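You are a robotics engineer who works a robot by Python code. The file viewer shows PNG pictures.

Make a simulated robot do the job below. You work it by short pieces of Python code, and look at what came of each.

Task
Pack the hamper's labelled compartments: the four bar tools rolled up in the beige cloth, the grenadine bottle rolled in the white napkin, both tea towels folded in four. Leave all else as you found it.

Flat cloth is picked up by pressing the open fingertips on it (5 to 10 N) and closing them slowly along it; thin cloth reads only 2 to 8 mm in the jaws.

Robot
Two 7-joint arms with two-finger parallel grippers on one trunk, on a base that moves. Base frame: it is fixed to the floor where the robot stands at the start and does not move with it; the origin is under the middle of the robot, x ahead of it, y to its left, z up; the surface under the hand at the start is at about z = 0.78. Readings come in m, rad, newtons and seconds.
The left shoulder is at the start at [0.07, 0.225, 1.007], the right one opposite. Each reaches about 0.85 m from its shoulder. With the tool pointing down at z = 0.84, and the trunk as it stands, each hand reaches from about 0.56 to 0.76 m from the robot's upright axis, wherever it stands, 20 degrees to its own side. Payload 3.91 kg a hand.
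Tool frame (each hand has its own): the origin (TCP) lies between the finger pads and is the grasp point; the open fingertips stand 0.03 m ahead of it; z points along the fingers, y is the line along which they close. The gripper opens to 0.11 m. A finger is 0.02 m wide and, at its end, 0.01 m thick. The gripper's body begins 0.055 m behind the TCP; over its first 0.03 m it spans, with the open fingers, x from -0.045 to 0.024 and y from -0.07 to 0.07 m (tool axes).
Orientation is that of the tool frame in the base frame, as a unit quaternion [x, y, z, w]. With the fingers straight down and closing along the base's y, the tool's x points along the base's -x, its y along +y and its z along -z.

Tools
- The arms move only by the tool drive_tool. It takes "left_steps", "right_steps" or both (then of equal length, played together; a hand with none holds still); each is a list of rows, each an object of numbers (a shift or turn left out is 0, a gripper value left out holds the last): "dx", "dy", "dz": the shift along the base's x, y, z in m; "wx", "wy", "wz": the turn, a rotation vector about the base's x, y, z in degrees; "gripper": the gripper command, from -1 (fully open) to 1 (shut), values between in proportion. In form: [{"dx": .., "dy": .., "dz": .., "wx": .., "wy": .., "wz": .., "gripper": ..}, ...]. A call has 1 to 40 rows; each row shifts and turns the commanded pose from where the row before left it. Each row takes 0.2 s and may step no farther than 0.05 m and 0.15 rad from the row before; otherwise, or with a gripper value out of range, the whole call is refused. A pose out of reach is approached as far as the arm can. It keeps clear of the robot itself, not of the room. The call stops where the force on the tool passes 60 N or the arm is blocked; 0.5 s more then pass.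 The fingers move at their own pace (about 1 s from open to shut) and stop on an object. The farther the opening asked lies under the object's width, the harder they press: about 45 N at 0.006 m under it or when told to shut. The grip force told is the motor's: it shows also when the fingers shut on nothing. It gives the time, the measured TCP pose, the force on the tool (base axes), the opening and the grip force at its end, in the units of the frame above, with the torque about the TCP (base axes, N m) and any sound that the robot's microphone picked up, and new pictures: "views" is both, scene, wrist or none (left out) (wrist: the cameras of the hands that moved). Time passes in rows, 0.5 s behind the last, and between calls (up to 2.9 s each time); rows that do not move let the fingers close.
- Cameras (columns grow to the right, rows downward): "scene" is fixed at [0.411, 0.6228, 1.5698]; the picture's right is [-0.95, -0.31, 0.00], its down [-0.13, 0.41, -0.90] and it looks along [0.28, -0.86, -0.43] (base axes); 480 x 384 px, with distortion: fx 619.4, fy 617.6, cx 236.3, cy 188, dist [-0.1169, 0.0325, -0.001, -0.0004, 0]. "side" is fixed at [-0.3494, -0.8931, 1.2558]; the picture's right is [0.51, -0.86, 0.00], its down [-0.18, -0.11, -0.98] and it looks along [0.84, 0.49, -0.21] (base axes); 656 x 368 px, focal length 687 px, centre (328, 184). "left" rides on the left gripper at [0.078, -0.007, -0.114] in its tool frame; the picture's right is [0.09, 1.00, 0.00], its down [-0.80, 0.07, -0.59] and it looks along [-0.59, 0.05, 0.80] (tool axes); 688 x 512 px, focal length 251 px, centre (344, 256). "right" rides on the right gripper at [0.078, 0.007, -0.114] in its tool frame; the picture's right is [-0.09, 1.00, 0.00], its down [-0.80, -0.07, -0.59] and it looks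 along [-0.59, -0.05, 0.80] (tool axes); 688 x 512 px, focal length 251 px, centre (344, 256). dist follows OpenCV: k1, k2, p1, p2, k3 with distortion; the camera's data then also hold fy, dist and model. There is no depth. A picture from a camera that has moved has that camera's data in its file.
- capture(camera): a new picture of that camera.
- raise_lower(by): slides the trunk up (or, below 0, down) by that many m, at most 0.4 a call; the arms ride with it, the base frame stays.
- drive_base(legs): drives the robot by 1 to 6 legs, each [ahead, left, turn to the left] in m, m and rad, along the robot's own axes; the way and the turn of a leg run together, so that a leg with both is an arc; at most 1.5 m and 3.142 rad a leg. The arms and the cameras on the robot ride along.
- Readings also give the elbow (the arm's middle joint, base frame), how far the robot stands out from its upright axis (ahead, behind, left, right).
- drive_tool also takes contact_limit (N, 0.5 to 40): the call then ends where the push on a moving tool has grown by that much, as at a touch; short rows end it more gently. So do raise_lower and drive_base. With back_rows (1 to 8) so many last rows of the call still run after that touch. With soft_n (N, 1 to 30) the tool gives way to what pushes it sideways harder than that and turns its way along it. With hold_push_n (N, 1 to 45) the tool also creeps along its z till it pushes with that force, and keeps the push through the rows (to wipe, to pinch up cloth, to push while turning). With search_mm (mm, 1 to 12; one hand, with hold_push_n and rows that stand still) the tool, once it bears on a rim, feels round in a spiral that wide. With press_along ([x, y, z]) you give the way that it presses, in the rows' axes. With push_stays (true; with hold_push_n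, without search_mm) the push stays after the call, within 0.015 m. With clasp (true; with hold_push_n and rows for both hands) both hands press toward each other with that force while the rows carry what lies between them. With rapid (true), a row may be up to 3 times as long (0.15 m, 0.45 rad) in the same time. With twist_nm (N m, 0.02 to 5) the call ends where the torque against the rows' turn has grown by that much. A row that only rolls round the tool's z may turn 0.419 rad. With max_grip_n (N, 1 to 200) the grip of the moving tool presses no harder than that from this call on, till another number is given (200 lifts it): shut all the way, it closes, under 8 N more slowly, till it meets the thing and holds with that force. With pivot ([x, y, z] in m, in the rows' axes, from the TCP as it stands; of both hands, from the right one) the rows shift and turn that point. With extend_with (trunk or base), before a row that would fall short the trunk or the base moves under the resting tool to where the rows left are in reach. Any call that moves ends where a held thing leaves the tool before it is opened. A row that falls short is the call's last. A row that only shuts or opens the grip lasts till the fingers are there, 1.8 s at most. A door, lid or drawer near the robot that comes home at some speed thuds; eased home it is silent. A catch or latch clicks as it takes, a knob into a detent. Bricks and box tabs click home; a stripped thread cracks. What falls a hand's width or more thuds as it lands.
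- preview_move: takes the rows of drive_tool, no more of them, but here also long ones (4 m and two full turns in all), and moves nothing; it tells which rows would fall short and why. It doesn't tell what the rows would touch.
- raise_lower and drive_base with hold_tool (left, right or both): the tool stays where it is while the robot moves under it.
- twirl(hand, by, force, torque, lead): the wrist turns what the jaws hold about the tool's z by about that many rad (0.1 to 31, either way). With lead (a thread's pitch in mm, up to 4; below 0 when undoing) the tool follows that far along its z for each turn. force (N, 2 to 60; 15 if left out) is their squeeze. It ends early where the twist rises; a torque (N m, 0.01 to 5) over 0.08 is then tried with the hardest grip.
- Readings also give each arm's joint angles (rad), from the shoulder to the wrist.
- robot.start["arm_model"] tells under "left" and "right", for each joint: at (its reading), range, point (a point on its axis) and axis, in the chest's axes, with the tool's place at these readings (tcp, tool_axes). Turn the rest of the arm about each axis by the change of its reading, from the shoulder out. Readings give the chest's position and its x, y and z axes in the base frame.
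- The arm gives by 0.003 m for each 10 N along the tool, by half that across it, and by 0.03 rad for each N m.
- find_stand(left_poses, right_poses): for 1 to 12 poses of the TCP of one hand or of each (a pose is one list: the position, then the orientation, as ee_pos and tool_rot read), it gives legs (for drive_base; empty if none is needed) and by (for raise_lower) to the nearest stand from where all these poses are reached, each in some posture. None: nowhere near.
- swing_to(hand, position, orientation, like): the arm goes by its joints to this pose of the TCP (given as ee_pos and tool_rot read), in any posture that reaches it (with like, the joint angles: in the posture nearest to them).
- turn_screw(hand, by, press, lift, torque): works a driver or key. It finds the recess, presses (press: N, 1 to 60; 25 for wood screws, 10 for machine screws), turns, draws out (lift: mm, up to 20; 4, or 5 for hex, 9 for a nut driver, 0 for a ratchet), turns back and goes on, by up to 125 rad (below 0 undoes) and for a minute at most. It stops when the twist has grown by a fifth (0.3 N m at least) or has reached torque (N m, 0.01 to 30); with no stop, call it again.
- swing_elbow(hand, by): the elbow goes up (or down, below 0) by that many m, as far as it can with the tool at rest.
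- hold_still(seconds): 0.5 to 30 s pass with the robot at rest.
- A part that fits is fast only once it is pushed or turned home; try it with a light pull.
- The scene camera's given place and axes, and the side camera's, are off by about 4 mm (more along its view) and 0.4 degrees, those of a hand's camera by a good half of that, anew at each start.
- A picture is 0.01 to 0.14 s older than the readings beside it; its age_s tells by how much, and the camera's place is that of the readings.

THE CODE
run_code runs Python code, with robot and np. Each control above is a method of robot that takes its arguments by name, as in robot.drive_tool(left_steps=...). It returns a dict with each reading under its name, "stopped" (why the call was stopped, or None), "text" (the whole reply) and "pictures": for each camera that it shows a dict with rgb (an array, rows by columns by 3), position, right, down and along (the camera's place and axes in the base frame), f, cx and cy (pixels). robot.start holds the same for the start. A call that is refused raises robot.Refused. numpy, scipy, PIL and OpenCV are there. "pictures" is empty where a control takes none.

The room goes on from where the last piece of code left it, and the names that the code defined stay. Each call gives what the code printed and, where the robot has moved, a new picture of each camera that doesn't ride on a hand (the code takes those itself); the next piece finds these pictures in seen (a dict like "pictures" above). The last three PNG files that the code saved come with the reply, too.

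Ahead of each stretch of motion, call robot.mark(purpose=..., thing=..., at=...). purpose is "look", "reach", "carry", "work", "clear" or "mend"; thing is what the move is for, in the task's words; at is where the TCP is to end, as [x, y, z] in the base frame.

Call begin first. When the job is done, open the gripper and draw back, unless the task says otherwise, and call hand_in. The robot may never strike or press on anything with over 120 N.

Request:
begin()

```text
The code runs in /workdir/runs/start0.
time_s: 0.0
left_ee_pos: [0.4363, -0.0791, 1.0912]
left_tool_rot: [0.0, 1.0, 0.001, -0.001]
left_contact_force: [0.0, 0.0, 0.0]
left_moment: [0.0, 0.0, 0.0]
left_gripper_width: 0.1099
left_grasp_force: 0.1
left_joint angles: [2.88, -0.216, -2.379, 1.292, -0.49, 1.506, -2.843]
left_elbow: [0.159, 0.147, 1.284]
right_ee_pos: [0.4182, -0.4634, 1.0165]
right_tool_rot: [0.0, 1.0, 0.001, -0.001]
right_contact_force: [0.0, 0.0, 0.0]
right_moment: [0.0, 0.0, 0.0]
right_gripper_width: 0.1099
right_grasp_force: 0.0
right_joint angles: [-0.133, 2.548, 0.052, 1.517, -1.463, 0.972, 1.674]
right_elbow: [0.123, -0.392, 1.252]
trunk travel left (down, up): [-0.502, 0.438]
robot x, y, heading: [0.0025, 0.0005, -0.002]
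stands out: [0.48, 0.26, 0.29, 0.53]
chest position: [0.0032, -0.0022, 1.0071]
chest axes: [[1.0, 0.0, -0.0032], [0.0, 1.0, 0.0022], [0.0032, -0.0022, 1.0]]
at 0 s; pictures: scene, side
```

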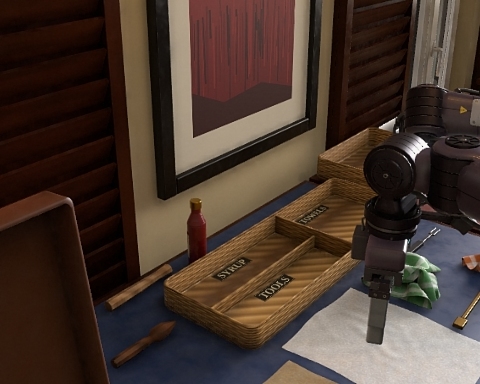

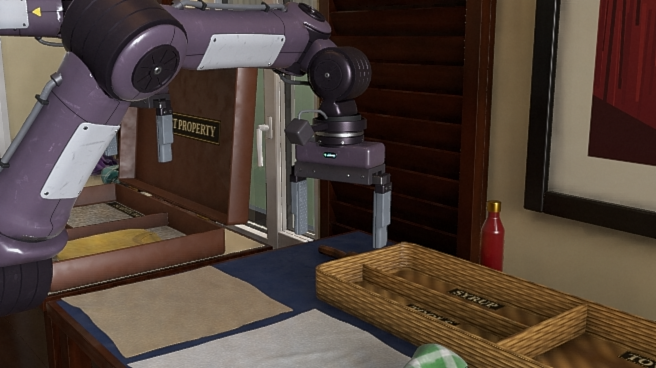

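```python
from PIL import Image
import cv2, json
print(robot.start.keys())
P={}
for c in ['scene','side','left','right']:
    r=robot.capture(camera=c)
    p=r['pictures'][c]; P[c]=p
    print(c,{k:(v if k!='rgb' else v.shape) for k,v in p.items()})
def sv(p,name,s=2,crop=None):
    im=Image.fromarray(p['rgb'] if isinstance(p,dict) else p)
    if crop: im=im.crop(crop)
    im=im.resize((int(im.width*s),int(im.height*s)),Image.LANCZOS); im.save(name)
sv(P['scene'],'a.png',3); sv(P['left'],'b.png',2); sv(P['right'],'c.png',2)
print(robot.start['arm_model'])
print([m for m in dir(robot) if not m.startswith('_')])
```

```text
dict_keys(['stopped', 'text', 'time_s', 'left_ee_pos', 'left_tool_rot', 'left_contact_force', 'left_moment', 'left_gripper_width', 'left_grasp_force', 'left_joint angles', 'left_elbow', 'right_ee_pos', 'right_tool_rot', 'right_contact_force', 'right_moment', 'right_gripper_width', 'right_grasp_force', 'right_joint angles', 'right_elbow', 'trunk travel left (down, up)', 'robot x, y, heading', 'stands out', 'chest position', 'chest axes', 'pictures', 'arm_model'])
scene {'position': array([0.411 , 0.6228, 1.5698]), 'right': array([-0.9492, -0.3146,  0.    ]), 'down': array([-0.1343,  0.4053, -0.9042]), 'along': array([ 0.2845, -0.8583, -0.427 ]), 'f': 619.4, 'cx': 236.3, 'cy': 188.0, 'fy': 617.6, 'dist': array([-0.1169,  0.0325, -0.001 , -0.0004,  0.    ]), 'model': 'radial', 'age_s': 0.121, 'rgb': (384, 480, 3)}
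side {'position': array([-0.3494, -0.8931,  1.2558]), 'right': array([ 0.5066, -0.8622,  0.    ]), 'down': array([-0.1843, -0.1083, -0.9769]), 'along': array([ 0.8423,  0.4949, -0.2138]), 'f': 686.7, 'cx': 328.0, 'cy': 184.0, 'age_s': 0.127, 'rgb': (368, 656, 3)}
left {'position': array([ 0.3588, -0.0868,  1.2058]), 'right': array([-0.0881,  0.9961,  0.0019]), 'down': array([0.8018, 0.0698, 0.5934]), 'along': array([ 0.5909,  0.0537, -0.8049]), 'f': 250.6, 'cx': 344.0, 'cy': 256.0, 'age_s': 0.13, 'rgb': (512, 688, 3)}
right {'position': array([ 0.342 , -0.4567,  1.1307]), 'right': array([8.880e-02, 9.961e-01, 9.000e-04]), 'down': array([ 0.8018, -0.0721,  0.5932]), 'along': array([ 0.591 , -0.0519, -0.8051]), 'f': 250.6, 'cx': 344.0, 'cy': 256.0, 'age_s': 0.111, 'rgb': (512, 688, 3)}
{'left': {'at': [2.87979, -0.21572, -2.37888, 1.29067, -0.48956, 1.50604, -2.84384], 'range': [[-1.15192, 2.96706], [-0.40143, 2.56563], [-2.56563, 2.56563], [0.03491, 2.51327], [-1.46608, 1.46608], [-2.00713, 2.00713], [-3.00197, 3.00197]], 'point': [[0.0668, 0.1572, 0.0001], [0.0668, 0.2272, -0.0001], [0.0893, 0.2081, 0.0849], [0.155, 0.1501, 0.2768], [0.3569, -0.052, 0.2818], [0.4285, -0.074, 0.2773], [0.4287, -0.0741, 0.2223]], 'axis': [[0.0, -1.0, 0.0022], [-0.9667, 0.0006, 0.2558], [-0.2499, 0.212, -0.9448], [0.7075, 0.7061, -0.0287], [-0.0574, 0.0169, -0.9982], [0.2931, 0.9561, -0.0006], [-0.0045, 0.0021, 1.0]], 'slides': [False, False, False, False, False, False, False], 'tcp': [0.4293, -0.0743, 0.0873], 'tool_axes': [[-1.0, -0.0003, -0.0045], [-0.0003, 1.0, -0.0021], [0.0045, -0.0021, -1.0]]}, 'right': {'at': [-0.13265, 2.54801, 0.05201, 1.51721, -1.46328, 0.97128, 1.67342], 'range': [[-1.15192, 2.96706], [-0.40143, 2.56563], [-2.56563, 2.56563], [0.03491, 2.51327], [-1.46608, 1.46608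], [-2.00713, 2.00713], [-3.00197, 3.00197]], 'point': [[0.0668, -0.1528, 0.0007], [0.0668, -0.2228, 0.0009], [0.0764, -0.273, 0.075], [0.1188, -0.3892, 0.2458], [0.4044, -0.3967, 0.2464], [0.4109, -0.4584, 0.2043], [0.4111, -0.4586, 0.1493]], 'axis': [[0.0, -1.0, 0.0022], [-0.9916, 0.0003, 0.1292], [0.1071, -0.5576, 0.8232], [0.0207, 0.829, 0.5588], [0.0537, -0.5591, 0.8274], [0.9948, 0.1018, 0.0042], [0.0045, -0.0027, -1.0]], 'slides': [False, False, False, False, False, False, False], 'tcp': [0.4118, -0.4589, 0.0143], 'tool_axes': [[-1.0, 0.0006, -0.0045], [0.0006, 1.0, -0.0027], [0.0045, -0.0027, -1.0]]}}
['Refused', 'start']
at 0 s; pictures: a.png, b.png, c.png
```

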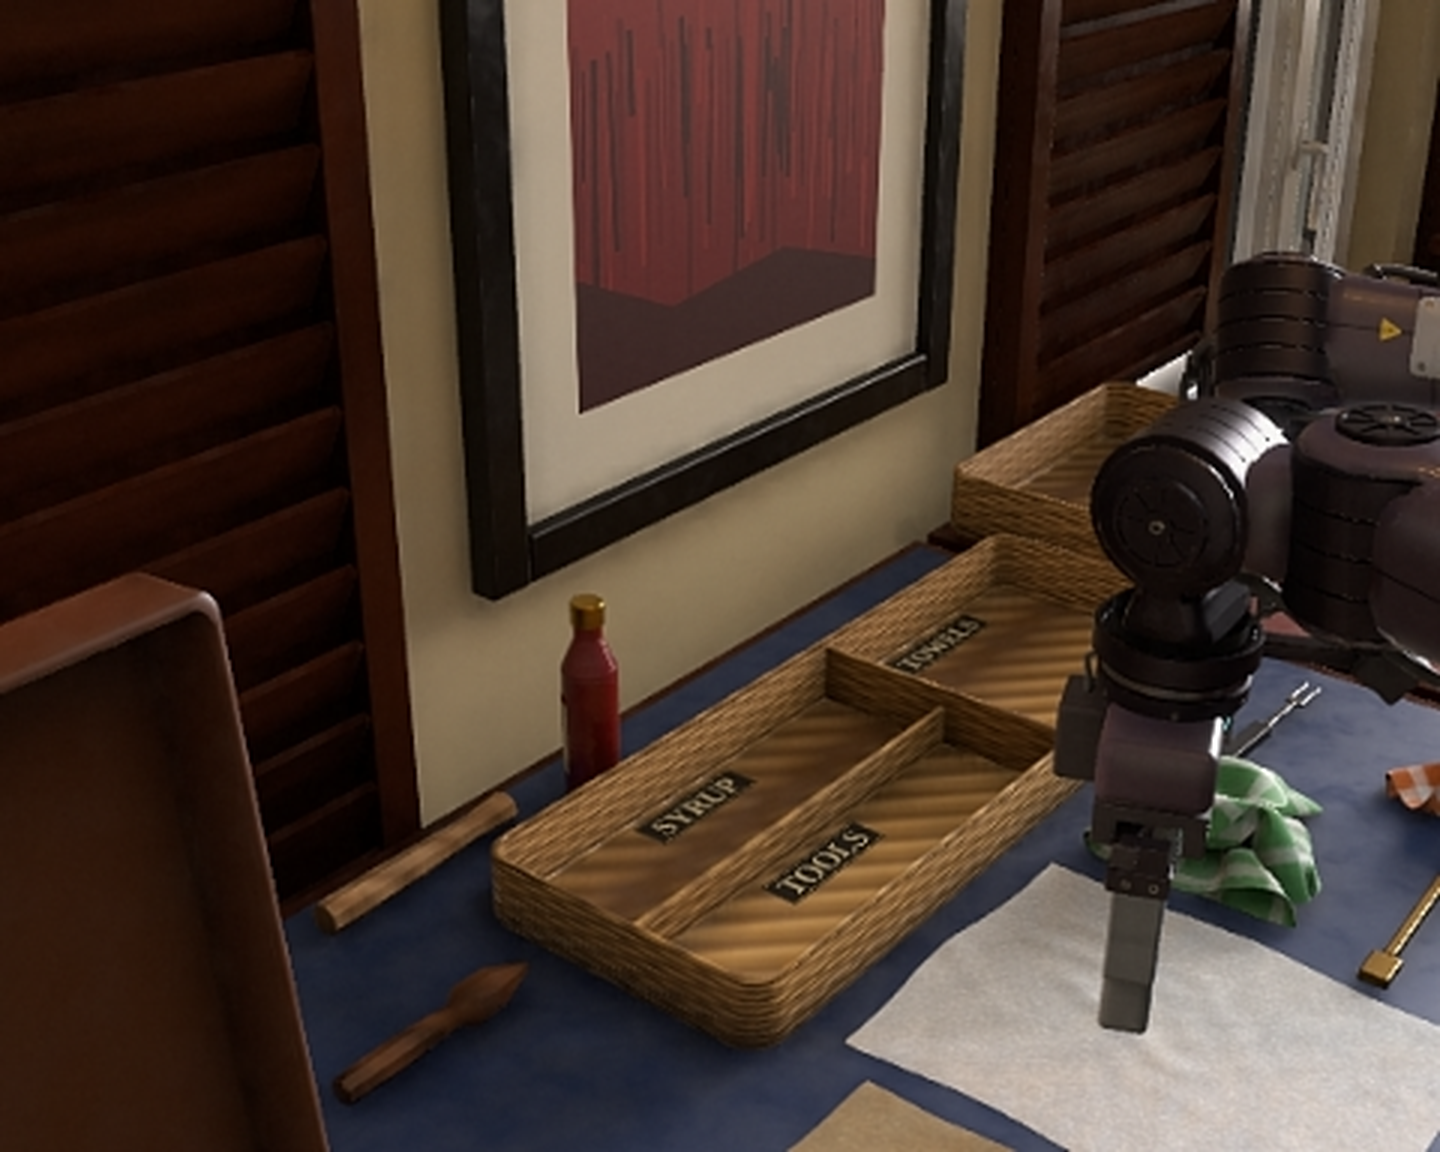

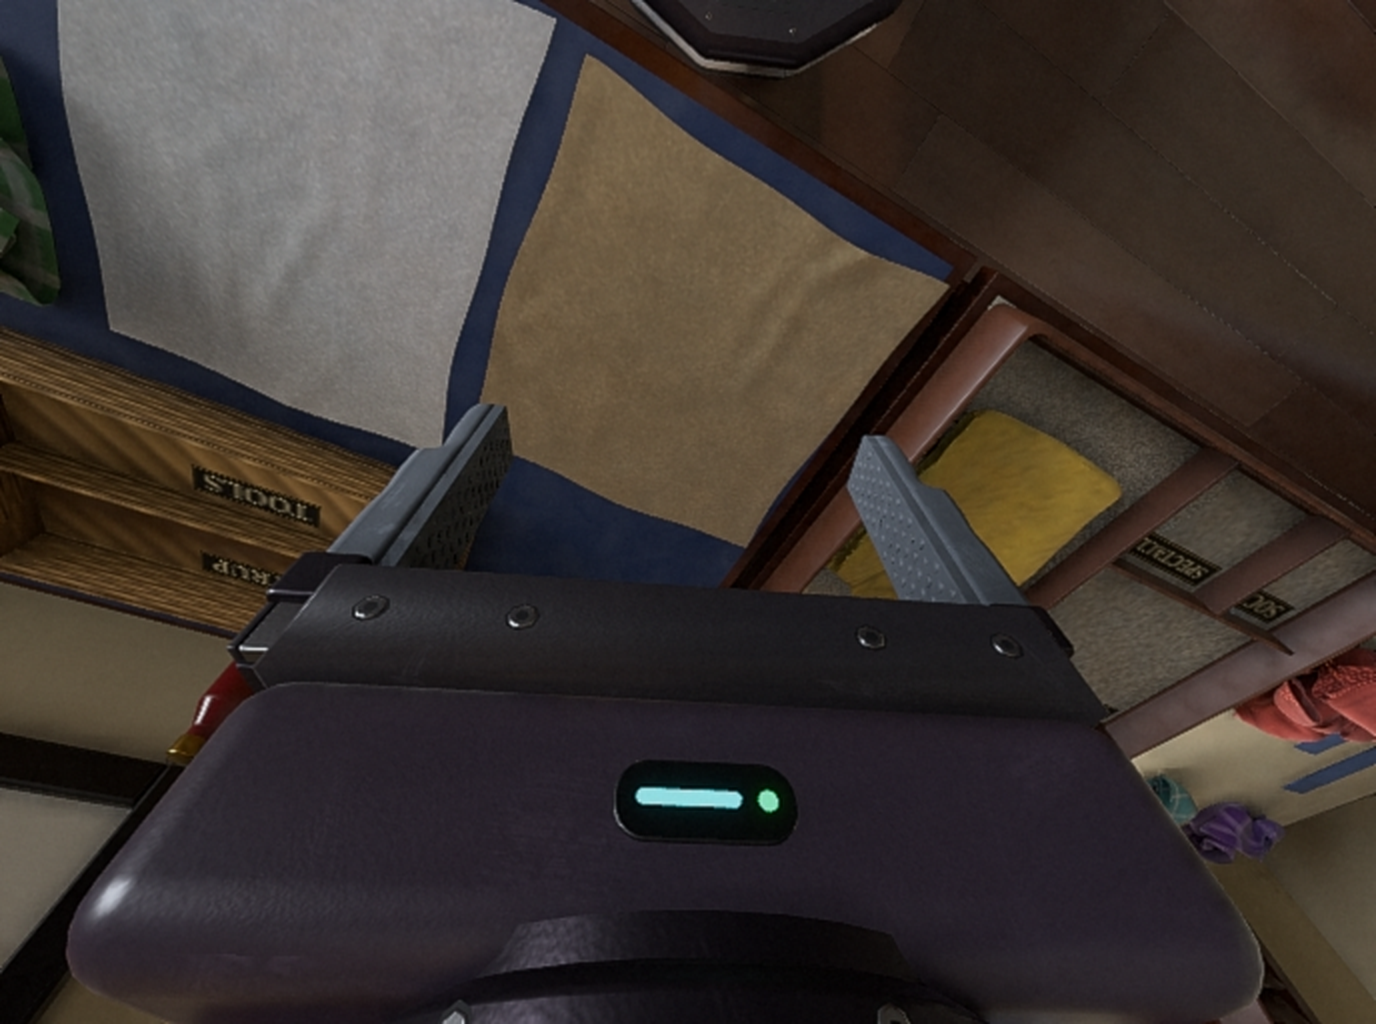

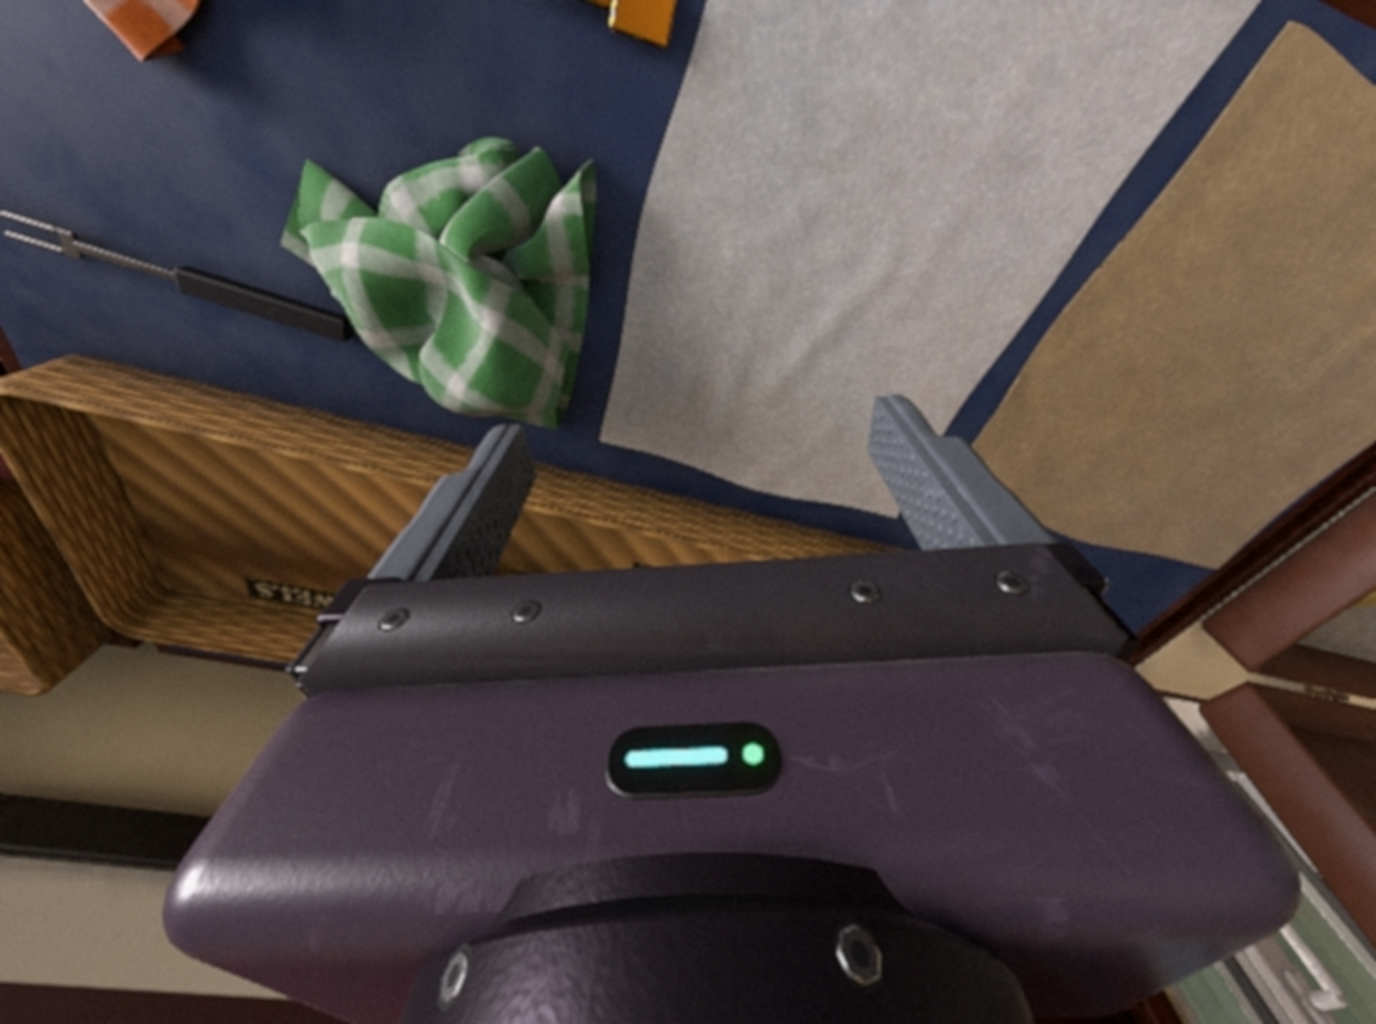

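```python
from PIL import ImageDraw
from scipy.spatial.transform import Rotation as Rot
def proj(p,X):
    X=np.atleast_2d(np.asarray(X,float)); d=X-p['position']
    z=d@p['along']; x=d@p['right']/z; y=d@p['down']/z
    if 'dist' in p:
        k1,k2,p1,p2,k3=p['dist']; r2=x*x+y*y; rad=1+k1*r2+k2*r2**2+k3*r2**3
        x,y=x*rad+2*p1*x*y+p2*(r2+2*x*x), y*rad+p1*(r2+2*y*y)+2*p2*x*y
        z=np.where(r2>1.0,-1,z)
    u=p['cx']+p['f']*x; v=p['cy']+p.get('fy',p['f'])*y
    u=np.where(z>0.01,u,-1e4); v=np.where(z>0.01,v,-1e4)
    return np.stack([u,v],1)
def ray(p,u,v):
    x=(u-p['cx'])/p['f']; y=(v-p['cy'])/p.get('fy',p['f'])
    if 'dist' in p:
        K=np.eye(3); x,y=cv2.undistortPoints(np.array([[[x,y]]],float),K,np.array(p['dist']))[0,0]
    d=p['along']+x*p['right']+y*p['down']; return d/np.linalg.norm(d)
def onz(p,u,v,z=0.78):
    d=ray(p,u,v); return p['position']+d*(z-p['position'][2])/d[2]
def tri(*obs):
    A=np.zeros((3,3)); b=np.zeros(3)
    for p,u,v in obs:
        d=ray(p,u,v); M=np.eye(3)-np.outer(d,d); A+=M; b+=M@p['position']
    X=np.linalg.solve(A,b)
    return X,[float(np.linalg.norm(np.cross(X-p['position'],ray(p,u,v)))) for p,u,v in obs]
def ortho(p,xr=(0.0,1.0),yr=(-1.0,0.4),z=0.78,res=0.001,grid=0.1):
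    xs=np.arange(xr[1],xr[0],-res); ys=np.arange(yr[1],yr[0],-res)
    Y,X=np.meshgrid(ys,xs)
    uv=proj(p,np.stack([X.ravel(),Y.ravel(),np.full(X.size,z)],1)).reshape(*X.shape,2).astype(np.float32)
    im=cv2.remap(p['rgb'],uv[...,0]-0.5,uv[...,1]-0.5,cv2.INTER_CUBIC)
    im=Image.fromarray(im); d=ImageDraw.Draw(im)
    if grid:
        for x in np.arange(np.ceil(xr[0]/grid)*grid,xr[1],grid):
            r=(xr[1]-x)/res; d.line([(0,r),(im.width,r)],fill=(255,255,0),width=1); d.text((2,r+1),'%.2f'%x,fill=(255,255,0))
        for y in np.arange(np.ceil(yr[0]/grid)*grid,yr[1],grid):
            c=(yr[1]-y)/res; d.line([(c,0),(c,im.height)],fill=(255,255,0),width=1); d.text((c+2,2),'%.2f'%y,fill=(255,255,0))
    return im
ortho(P['scene']).save('a.png'); ortho(P['left']).save('b.png'); ortho(P['right']).save('c.png')
```

```text
at 0 s; pictures: a.png, b.png, c.png
```

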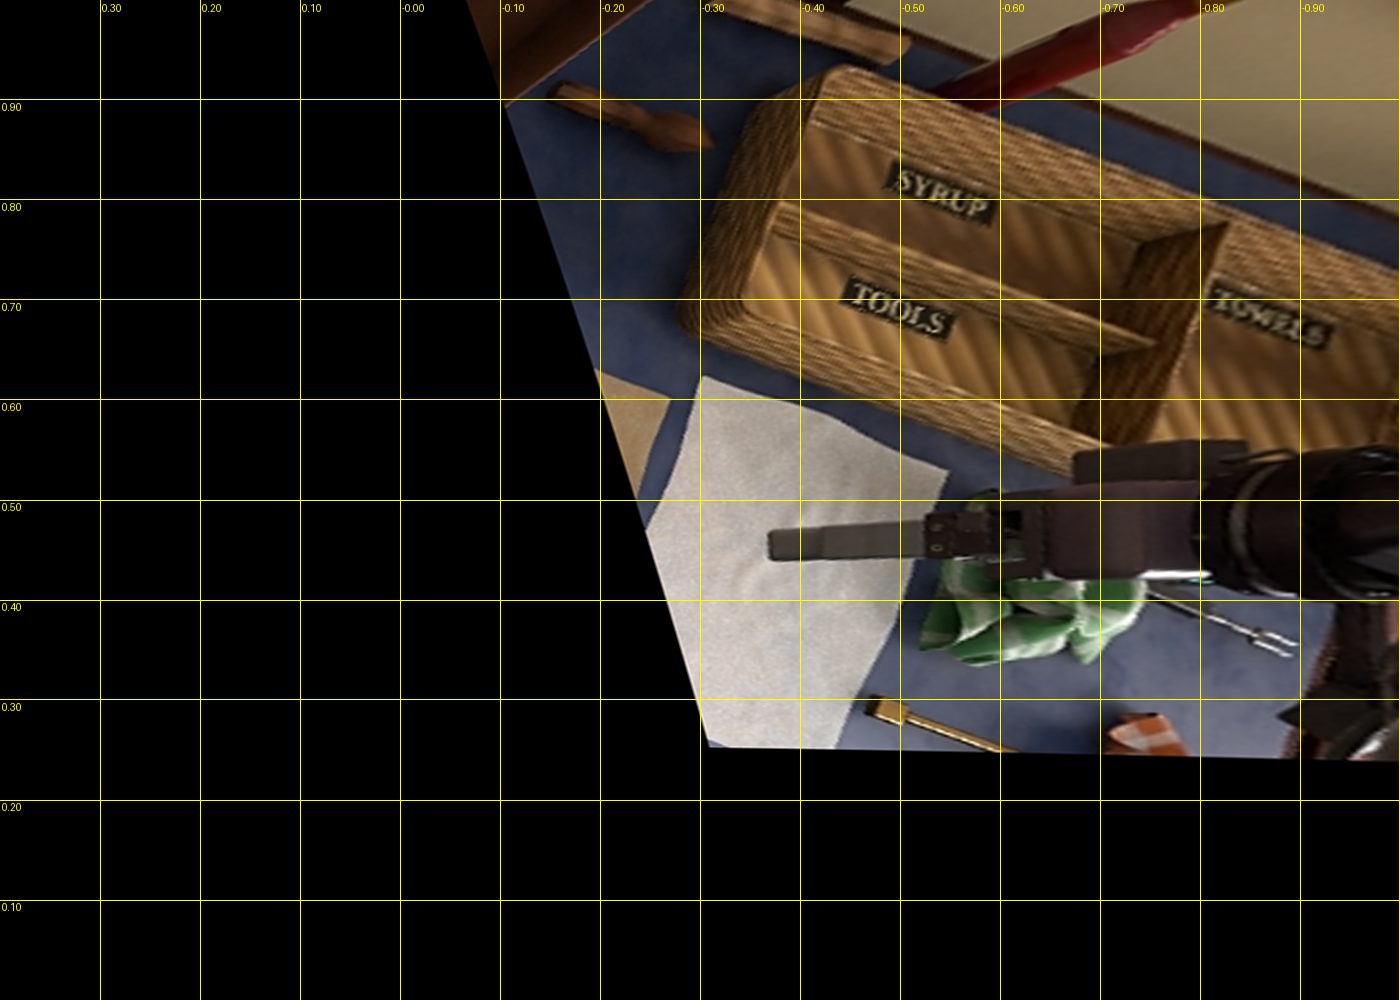

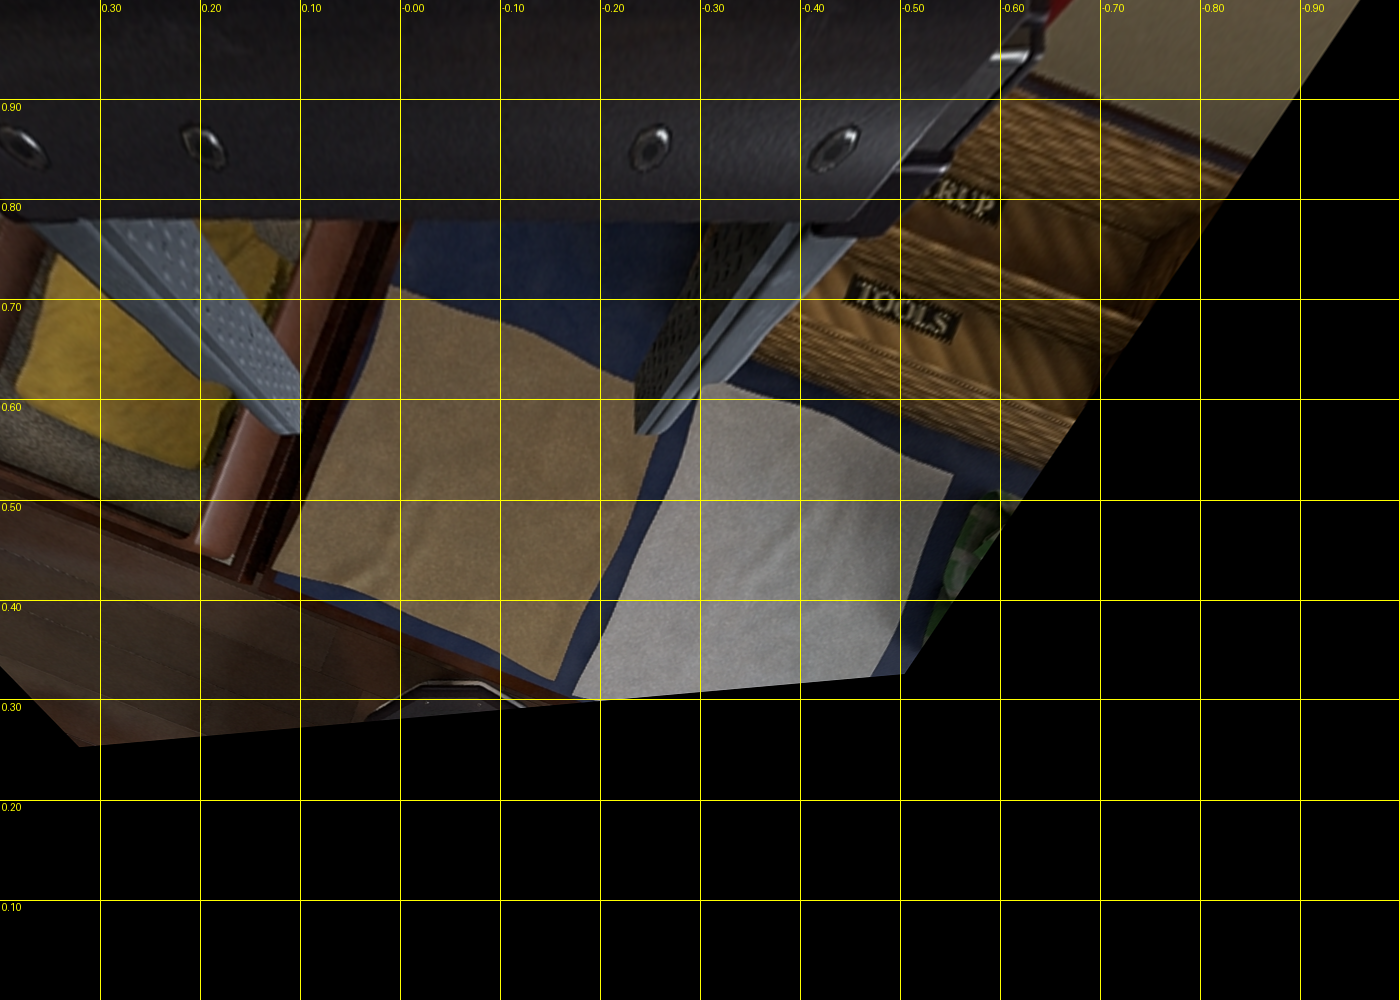

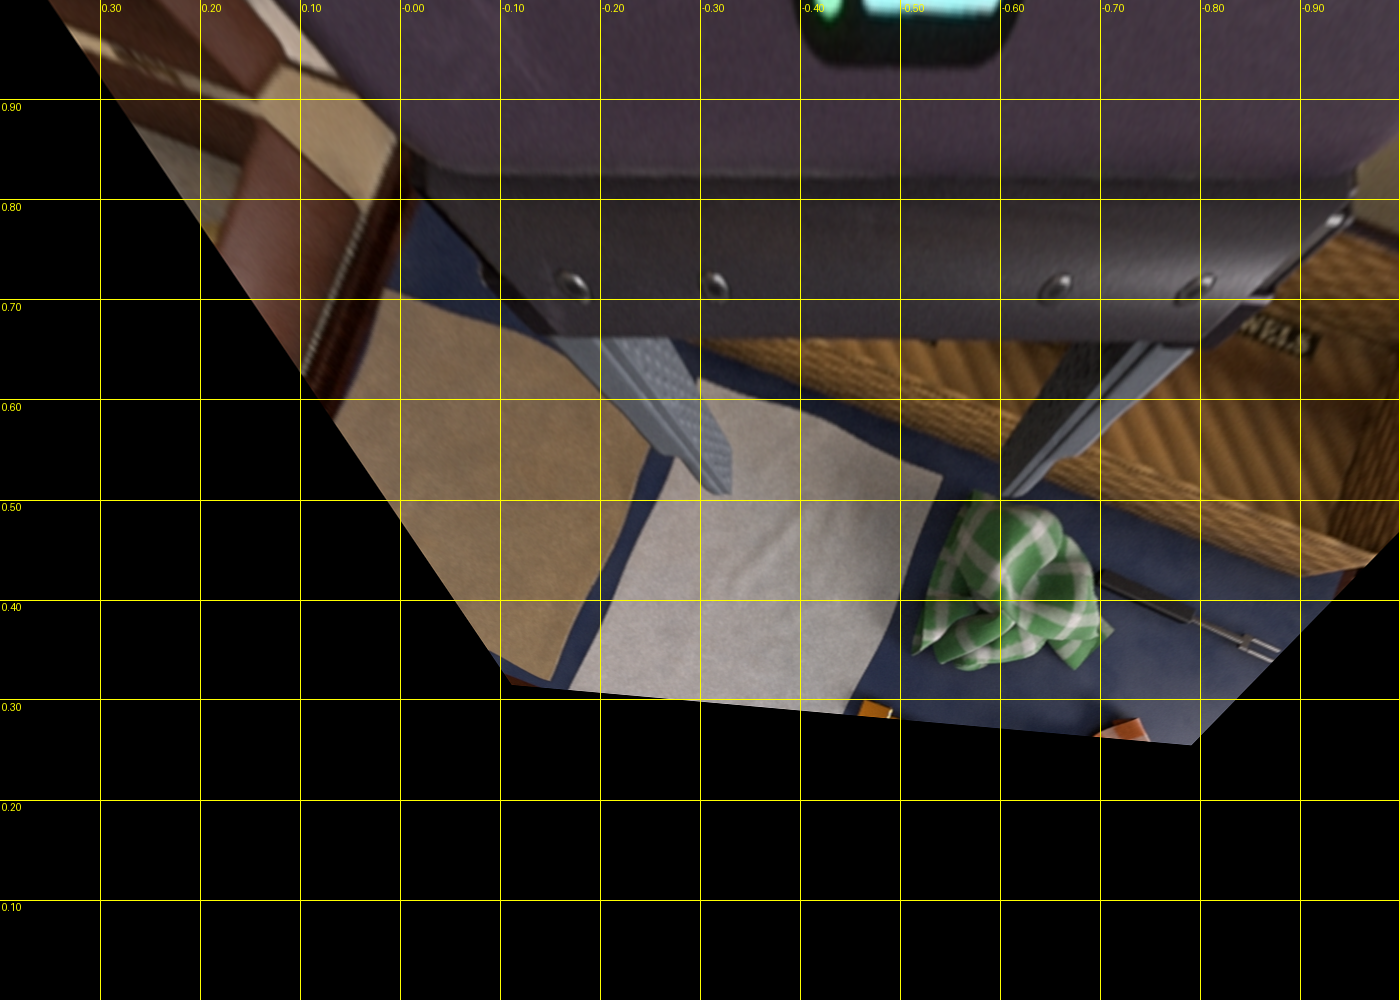

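```python
TH=np.radians(-20.0)
U=np.array([np.cos(TH),np.sin(TH),0]); V=np.array([-np.sin(TH),np.cos(TH),0]); Z=np.array([0,0,1.])
RT=np.stack([U,V,Z],1)
def W(u,v,z): return u*U+v*V+z*Z
def T(X): return np.asarray(X)@RT
def orthoT(p,ur=(0.25,1.15),vr=(-0.95,0.45),z=0.78,res=0.001,grid=0.1,raw=False):
    us=np.arange(ur[1],ur[0],-res); vs=np.arange(vr[1],vr[0],-res)
    Vv,Uu=np.meshgrid(vs,us)
    X=Uu.ravel()[:,None]*U+Vv.ravel()[:,None]*V+z*Z
    uv=proj(p,X).reshape(*Uu.shape,2).astype(np.float32)
    im=cv2.remap(p['rgb'],uv[...,0]-0.5,uv[...,1]-0.5,cv2.INTER_CUBIC)
    if raw: return im
    im=Image.fromarray(im); d=ImageDraw.Draw(im,'RGBA')
    if grid:
        for x in np.arange(np.ceil(ur[0]/grid-1e-6)*grid,ur[1],grid):
            r=(ur[1]-x)/res; d.line([(0,r),(im.width,r)],fill=(255,255,0,110),width=1); d.text((2,r+1),'%.2f'%x,fill=(255,255,0))
        for y in np.arange(np.ceil(vr[0]/grid-1e-6)*grid,vr[1],grid):
            c=(vr[1]-y)/res; d.line([(c,0),(c,im.height)],fill=(255,255,0,110),width=1); d.text((c+2,2),'%.2f'%y,fill=(255,255,0))
    return im
orthoT(P['scene']).save('a.png'); orthoT(P['side']).save('b.png'); sv(P['side'],'c.png',2.4)
```

```text
at 0 s; pictures: a.png, b.png, c.png
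```

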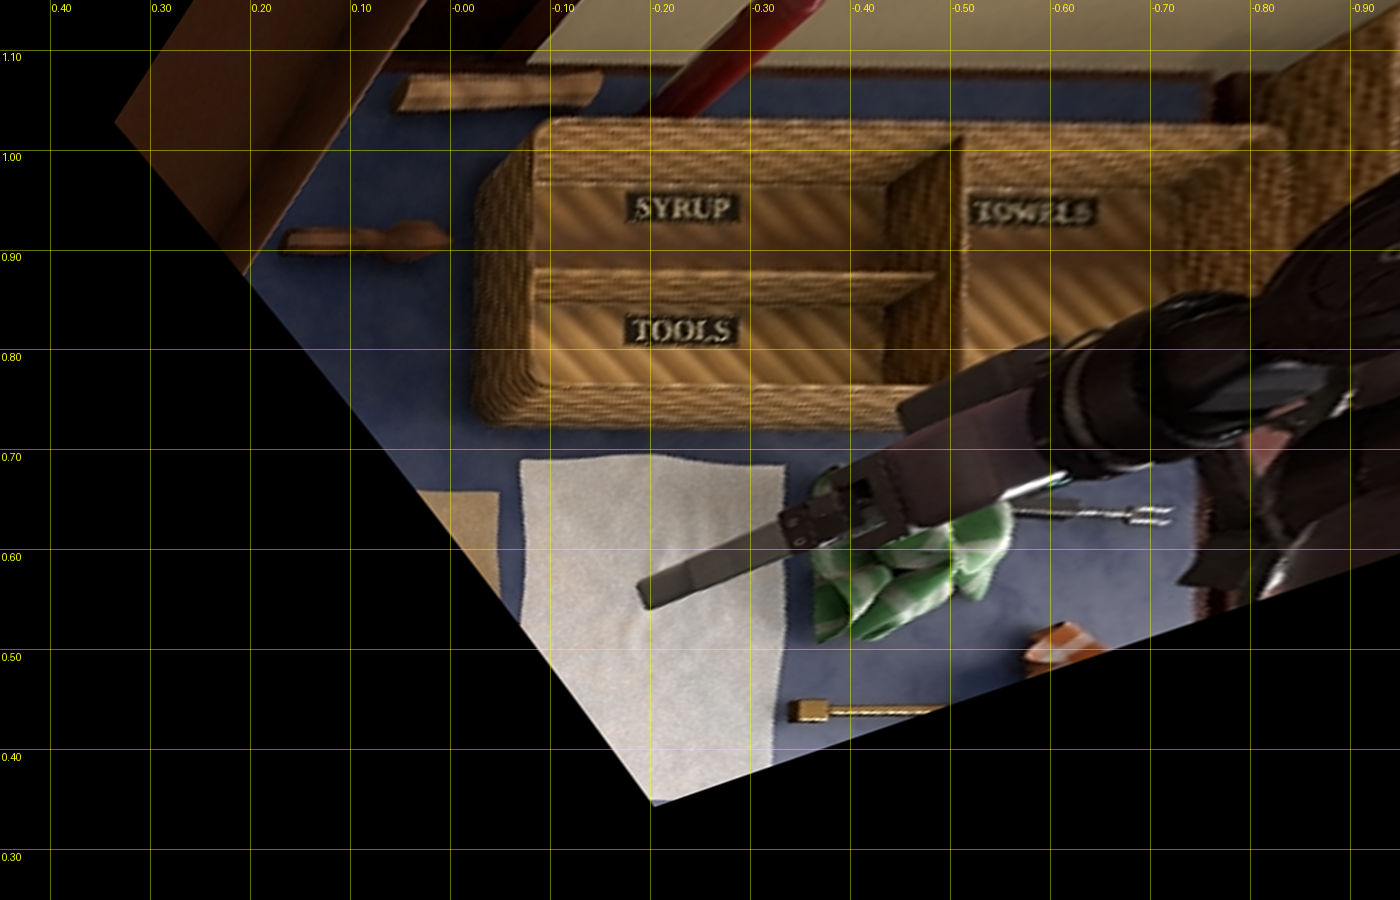

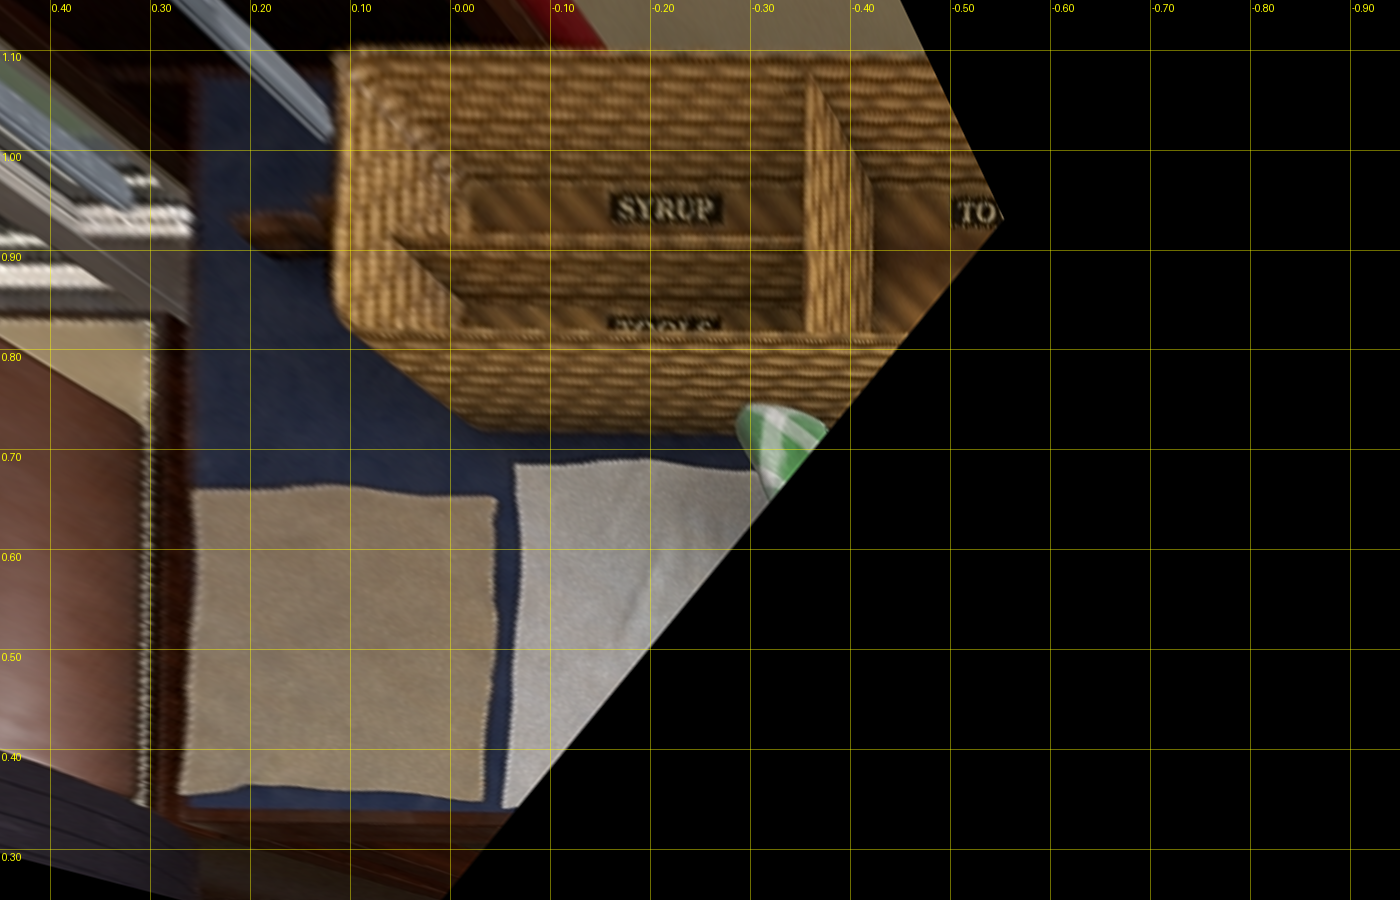

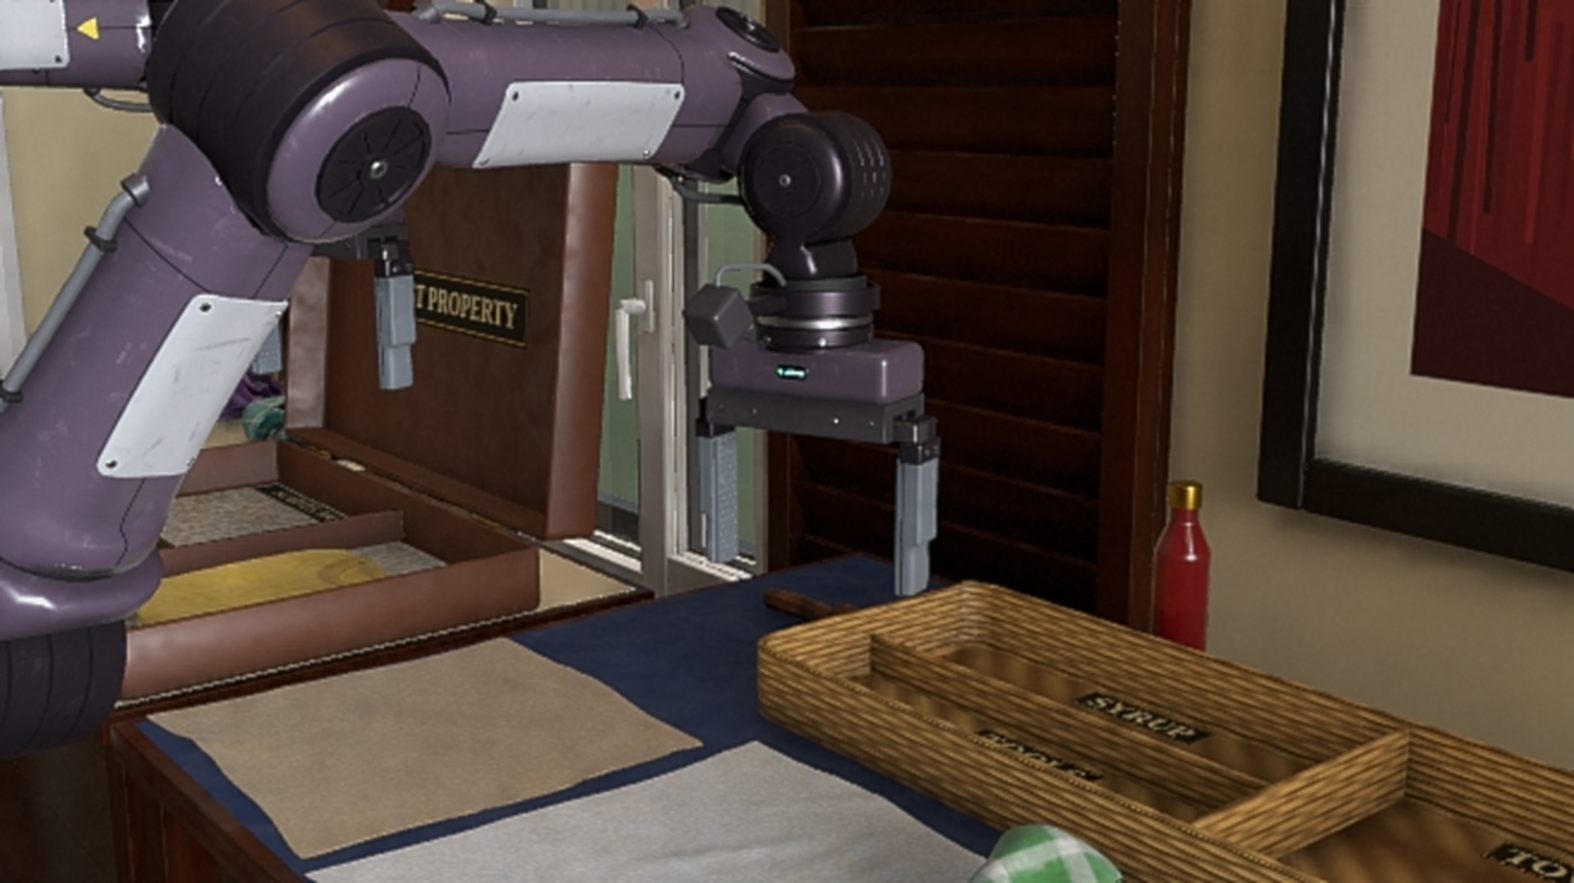

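```python
import time, os
print(os.cpu_count())
print(robot.start['text'])
AM=robot.start['arm_model']
def fk_chest(hand,q,full=False):
    m=AM[hand]; R=np.eye(3); t=np.zeros(3); pts=[]; axs=[]
    for i in range(7):
        a=np.array(m['axis'][i]); a/=np.linalg.norm(a); p=np.array(m['point'][i])
        pts.append(R@p+t); axs.append(R@a)
        Ri=Rot.from_rotvec(a*(q[i]-m['at'][i])).as_matrix()
        t=R@(p-Ri@p)+t; R=R@Ri
    tcp=R@np.array(m['tcp'])+t; A=R@np.array(m['tool_axes']).T
    if full: return tcp,A,np.array(pts),np.array(axs)
    return tcp,A
for h in ['left','right']:
    print(fk_chest(h,np.zeros(7),True))
# bottle
print(tri((P['scene'],587/3,600/3),(P['side'],1186/2.4,483/2.4)))
X,_=tri((P['scene'],587/3,600/3),(P['side'],1186/2.4,483/2.4)); print('bottle top',T(X))
X,e=tri((P['scene'],872/3,1081/3),(P['side'],703/2.4,744/2.4)); print('beige corner',T(X),e)
X,e=tri((P['scene'],846/3,1042/3),(P['side'],758/2.4,741/2.4)); print('napkin corner',T(X),e)
X,e=tri((P['scene'],829/3,649/3),(P['side'],1408/2.4,731/2.4)); print('divider top back',T(X),e)
X,e=tri((P['scene'],497/3,597/3),(P['side'],1258/2.4,497/2.4)); print('frame corner',T(X),e)
X,e=tri((P['scene'],527/3,540/3),(P['side'],1307/2.4,459/2.4)); print('frame inner corner',T(X),e)
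```

```text
2
time_s: 0.0
left_ee_pos: [0.4363, -0.0791, 1.0912]
left_tool_rot: [0.0, 1.0, 0.001, -0.001]
left_contact_force: [0.0, 0.0, 0.0]
left_moment: [0.0, 0.0, 0.0]
left_gripper_width: 0.1099
left_grasp_force: 0.1
left_joint angles: [2.88, -0.216, -2.379, 1.292, -0.49, 1.506, -2.843]
left_elbow: [0.159, 0.147, 1.284]
right_ee_pos: [0.4182, -0.4634, 1.0165]
right_tool_rot: [0.0, 1.0, 0.001, -0.001]
right_contact_force: [0.0, 0.0, 0.0]
right_moment: [0.0, 0.0, 0.0]
right_gripper_width: 0.1099
right_grasp_force: 0.0
right_joint angles: [-0.133, 2.548, 0.052, 1.517, -1.463, 0.972, 1.674]
right_elbow: [0.123, -0.392, 1.252]
trunk travel left (down, up): [-0.502, 0.438]
robot x, y, heading: [0.0025, 0.0005, -0.002]
stands out: [0.48, 0.26, 0.29, 0.53]
chest position: [0.0032, -0.0022, 1.0071]
chest axes: [[1.0, 0.0, -0.0032], [0.0, 1.0, 0.0022], [0.0032, -0.0022, 1.0]]
(array([ 0.06941175,  0.2253792 , -0.85005346]), array([[-1.00000554e+00, -2.26550522e-05,  3.04182234e-03],
       [-2.00253465e-05,  9.99999737e-01, -2.24299208e-03],
       [-3.04240850e-03, -2.24169878e-03, -1.00000519e+00]]), array([[ 6.68000000e-02,  1.57200000e-01,  1.00000000e-04],
       [ 6.67880942e-02,  2.27200199e-01, -9.56788856e-06],
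       [ 6.70495465e-02,  2.26974537e-01, -8.99870135e-02],
       [ 8.76705927e-02,  2.26486265e-01, -2.99940899e-01],
       [ 6.85505432e-02,  2.25852202e-01, -5.85014647e-01],
       [ 6.87913209e-02,  2.25722764e-01, -6.60052872e-01],
       [ 6.90085764e-02,  2.25598504e-01, -7.15052757e-01]]), array([[ 0.00000000e+00, -9.99997580e-01,  2.19999468e-03],
       [ 9.99995135e-01,  4.41031554e-05,  3.11913273e-03],
       [-3.09353300e-03,  2.22337875e-03,  9.99992743e-01],
       [ 4.74500078e-05, -9.99997516e-01,  2.22824619e-03],
       [ 9.99995278e-01,  8.33656742e-05,  3.07184290e-03],
       [ 9.27301086e-06, -9.99997281e-01,  2.33186053e-03],
       [-3.04178484e-03,  2.24296443e-03,  9.99992858e-01]]))
(array([ 0.06942712, -0.2245378 , -0.84901919]), array([[-1.00000552e+00, -9.70925304e-05,  3.09266661e-03],
       [-9.16956068e-05,  1.00000143e+00, -2.18174543e-03],
       [-3.09084321e-03, -2.18473439e-03, -1.00000661e+00]]), array([[ 6.68000000e-02, -1.52800000e-01,  7.00000000e-04],
       [ 6.67939160e-02, -2.22800001e-01,  8.99595887e-04],
       [ 6.70323243e-02, -2.22981805e-01, -8.91166255e-02],
       [ 8.77184661e-02, -2.23423834e-01, -2.98984985e-01],
       [ 6.85736942e-02, -2.24068556e-01, -5.84041176e-01],
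       [ 6.87934542e-02, -2.24240325e-01, -6.59017653e-01],
       [ 6.89171514e-02, -2.24307827e-01, -7.14018200e-01]]), array([[ 0.00000000e+00, -9.99997580e-01,  2.19999468e-03],
       [-9.99995241e-01,  8.97305815e-06, -3.08510506e-03],
       [ 3.09527893e-03, -2.12484231e-03, -9.99992952e-01],
       [ 4.86327377e-05, -9.99997678e-01,  2.15427348e-03],
       [-9.99995223e-01, -2.41008154e-05, -3.09076109e-03],
       [ 3.79019893e-05, -9.99997623e-01,  2.18010306e-03],
       [ 3.09262402e-03, -2.18171538e-03, -9.99992838e-01]]))
(array([ 0.88821309, -0.52857553,  0.95065313]), [0.0021113344658939856, 0.002111334465893941])
bottle top [ 1.01543077 -0.19291175  0.95065313]
beige corner [ 0.65241133 -0.04634498  0.78201123] [0.001700912886898624, 0.001700912886898632]
napkin corner [ 0.68696881 -0.06750866  0.78192498] [0.0015930749023794078, 0.001593074902379172]
divider top back [ 0.95470821 -0.4265762   0.8331038 ] [0.0011055731039341704, 0.0011055731039340704]
frame corner [ 1.11171913 -0.19366951  0.92364396] [0.0018009704025618936, 0.0018009704025617542]
frame inner corner [ 1.11532193 -0.23328968  0.96010898] [0.00043742360587419965, 0.00043742360587395603]
at 0 s; pictures: none, as the robot has not moved
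```

```python
from scipy.optimize import least_squares
def rodr(a,t):
    K=np.array([[0,-a[2],a[1]],[a[2],0,-a[0]],[-a[1],a[0],0]]); return np.eye(3)+np.sin(t)*K+(1-np.cos(t))*K@K
_AX={h:np.array(AM[h]['axis'])/np.linalg.norm(AM[h]['axis'],axis=1)[:,None] for h in AM}
_PT={h:np.array(AM[h]['point']) for h in AM}; _AT={h:np.array(AM[h]['at']) for h in AM}
RNG=np.array(AM['left']['range'])
def fk_chest(h,q):
    R=np.eye(3); t=np.zeros(3); pts=np.zeros((7,3)); axs=np.zeros((7,3))
    for i in range(7):
        a=_AX[h][i]; p=_PT[h][i]; pts[i]=R@p+t; axs[i]=R@a
        Ri=rodr(a,q[i]-_AT[h][i]); t=R@(p-Ri@p)+t; R=R@Ri
    return R@np.array(AM[h]['tcp'])+t, R@np.array(AM[h]['tool_axes']).T, pts, axs
def Rz(d): return rodr(Z,np.radians(d))
# everything in the table frame: stand=(u,v,heading deg rel. table, chest z)
def ik(h,stand,p,R,q0,it=60,wm=0.0):
    Rc=Rz(stand[2]); c=np.array([stand[0],stand[1],stand[3]])
    pc=Rc.T@(np.asarray(p)-c); Rt=Rc.T@R; q=np.array(q0,float)
    lo=RNG[:,0]+0.03; hi=RNG[:,1]-0.03; mid=(lo+hi)/2; hw=(hi-lo)/2
    for k in range(it):
        t,A,pts,axs=fk_chest(h,q)
        e=np.r_[pc-t,0.25*Rot.from_matrix(Rt@A.T).as_rotvec()]
        J=np.vstack([np.cross(axs,t-pts).T,0.25*axs.T])
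        if np.linalg.norm(e)<2e-4 and (wm==0 or k>it//2): break
        free=np.ones(7)
        for _ in range(3):
            Jf=J*free; Ji=Jf.T@np.linalg.inv(Jf@Jf.T+1e-4*np.eye(6)); dq=Ji@e
            if wm and k<it//2:
                g=-((q-mid)/hw)**5; dq=dq+wm*(np.eye(7)-Ji@Jf)@(g*free)
            bad=((q<=lo+1e-6)&(dq<0))|((q>=hi-1e-6)&(dq>0))
            if not (bad&(free>0)).any(): break
            free[bad]=0
        n=np.abs(dq).max()
        if n>0.35: dq*=0.35/n
        q=np.clip(q+dq,lo,hi)
    t,A,pts,axs=fk_chest(h,q)
    err=np.linalg.norm(np.r_[pc-t,0.25*Rot.from_matrix(Rt@A.T).as_rotvec()])
    return q,err,pts@Rc.T+c
def margin(q): return float(np.min(np.minimum(q-RNG[:,0],RNG[:,1]-q)))
rs=np.random.RandomState(0)
def iks(h,stand,p,R,n=12,elb_min=0.92):
    out=[]
    for i in range(n):
        q0=rs.uniform(RNG[:,0]*0.8,RNG[:,1]*0.8)
        q,e,pts=ik(h,stand,p,R,q0,wm=0.5)
        if e<1e-3 and pts[3,2]>elb_min and pts[4,2]>0.86: out.append((margin(q),q,pts))
    out.sort(key=lambda x:-x[0]); return out
def ori(yaw=0,pitch=0,roll=0):
    # table frame. yaw 0: closing along v, camera toward the robot. pitch>0: fingers point into the table (+u); roll>0: fingers point to +v
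    R0=np.array([[-1,0,0],[0,1,0],[0,0,-1.]])
    return rodr(np.array([1.,0,0]),np.radians(roll))@rodr(np.array([0,-1.,0]),np.radians(pitch))@Rz(yaw)@R0
np.set_printoptions(precision=3,suppress=True,linewidth=150)
t0=time.time()
for hd in [45,60,73]:
  for cz in [1.0,1.1]:
    st=(0.04,-0.05,hd,cz)
    for nm,p in [('mud',(1.035,-0.04,0.81)),('ream',(0.89,0.1,0.81))]:
      for yaw in [90,-90]:
        ok=[]
        for pit in [0,10,20,30,40,50]:
            o=iks('right',st,p,ori(yaw,pit),n=4)
            if o: ok.append((pit,round(o[0][0],2)))
        print(hd,cz,nm,yaw,ok)
print(time.time()-t0)
sv(P['side'],'a.png',6,(0,250,200,368))
sv(P['scene'],'b.png',8,(85,185,225,384))
```

```text
45 1.0 mud 90 [(50, 0.24)]
45 1.0 mud -90 [(50, 0.22)]
45 1.0 ream 90 [(20, 0.45), (30, 0.35), (40, 0.44)]
45 1.0 ream -90 [(20, 0.11), (30, 0.29), (40, 0.38), (50, 0.5)]
45 1.1 mud 90 []
45 1.1 mud -90 []
45 1.1 ream 90 [(20, 0.5), (30, 0.67), (40, 0.88), (50, 0.83)]
45 1.1 ream -90 [(20, 0.52), (30, 0.46), (40, 0.57)]
60 1.0 mud 90 [(40, 0.43), (50, 0.53)]
60 1.0 mud -90 [(40, 0.44), (50, 0.55)]
60 1.0 ream 90 [(0, 0.28), (10, 0.09), (20, 0.32), (30, 0.3), (40, 0.43), (50, 0.39)]
60 1.0 ream -90 [(0, 0.28), (10, 0.13), (20, 0.38), (30, 0.44), (40, 0.42), (50, 0.45)]
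60 1.1 mud 90 [(50, 0.47)]
60 1.1 mud -90 [(50, 0.48)]
60 1.1 ream 90 [(10, 0.49), (20, 0.52), (30, 0.35), (40, 0.52), (50, 0.95)]
60 1.1 ream -90 [(20, 0.52), (30, 0.59), (40, 0.43), (50, 0.32)]
73 1.0 mud 90 [(40, 0.34), (50, 0.67)]
73 1.0 mud -90 [(40, 0.34), (50, 0.64)]
73 1.0 ream 90 [(0, 0.21), (10, 0.38), (20, 0.48), (30, 0.54), (40, 0.53), (50, 0.61)]
73 1.0 ream -90 [(0, 0.23), (10, 0.35), (20, 0.43), (30, 0.52), (40, 0.52), (50, 0.54)]
73 1.1 mud 90 [(40, 0.3), (50, 0.55)]
73 1.1 mud -90 [(40, 0.31), (50, 0.6)]
73 1.1 ream 90 [(0, 0.39), (10, 0.41), (20, 0.36), (30, 0.41), (40, 0.61), (50, 0.79)]
73 1.1 ream -90 [(0, 0.38), (10, 0.4), (20, 0.35), (30, 0.43), (40, 0.7), (50, 0.76)]
6.646707773208618
at 0 s; pictures: a.png, b.png
```

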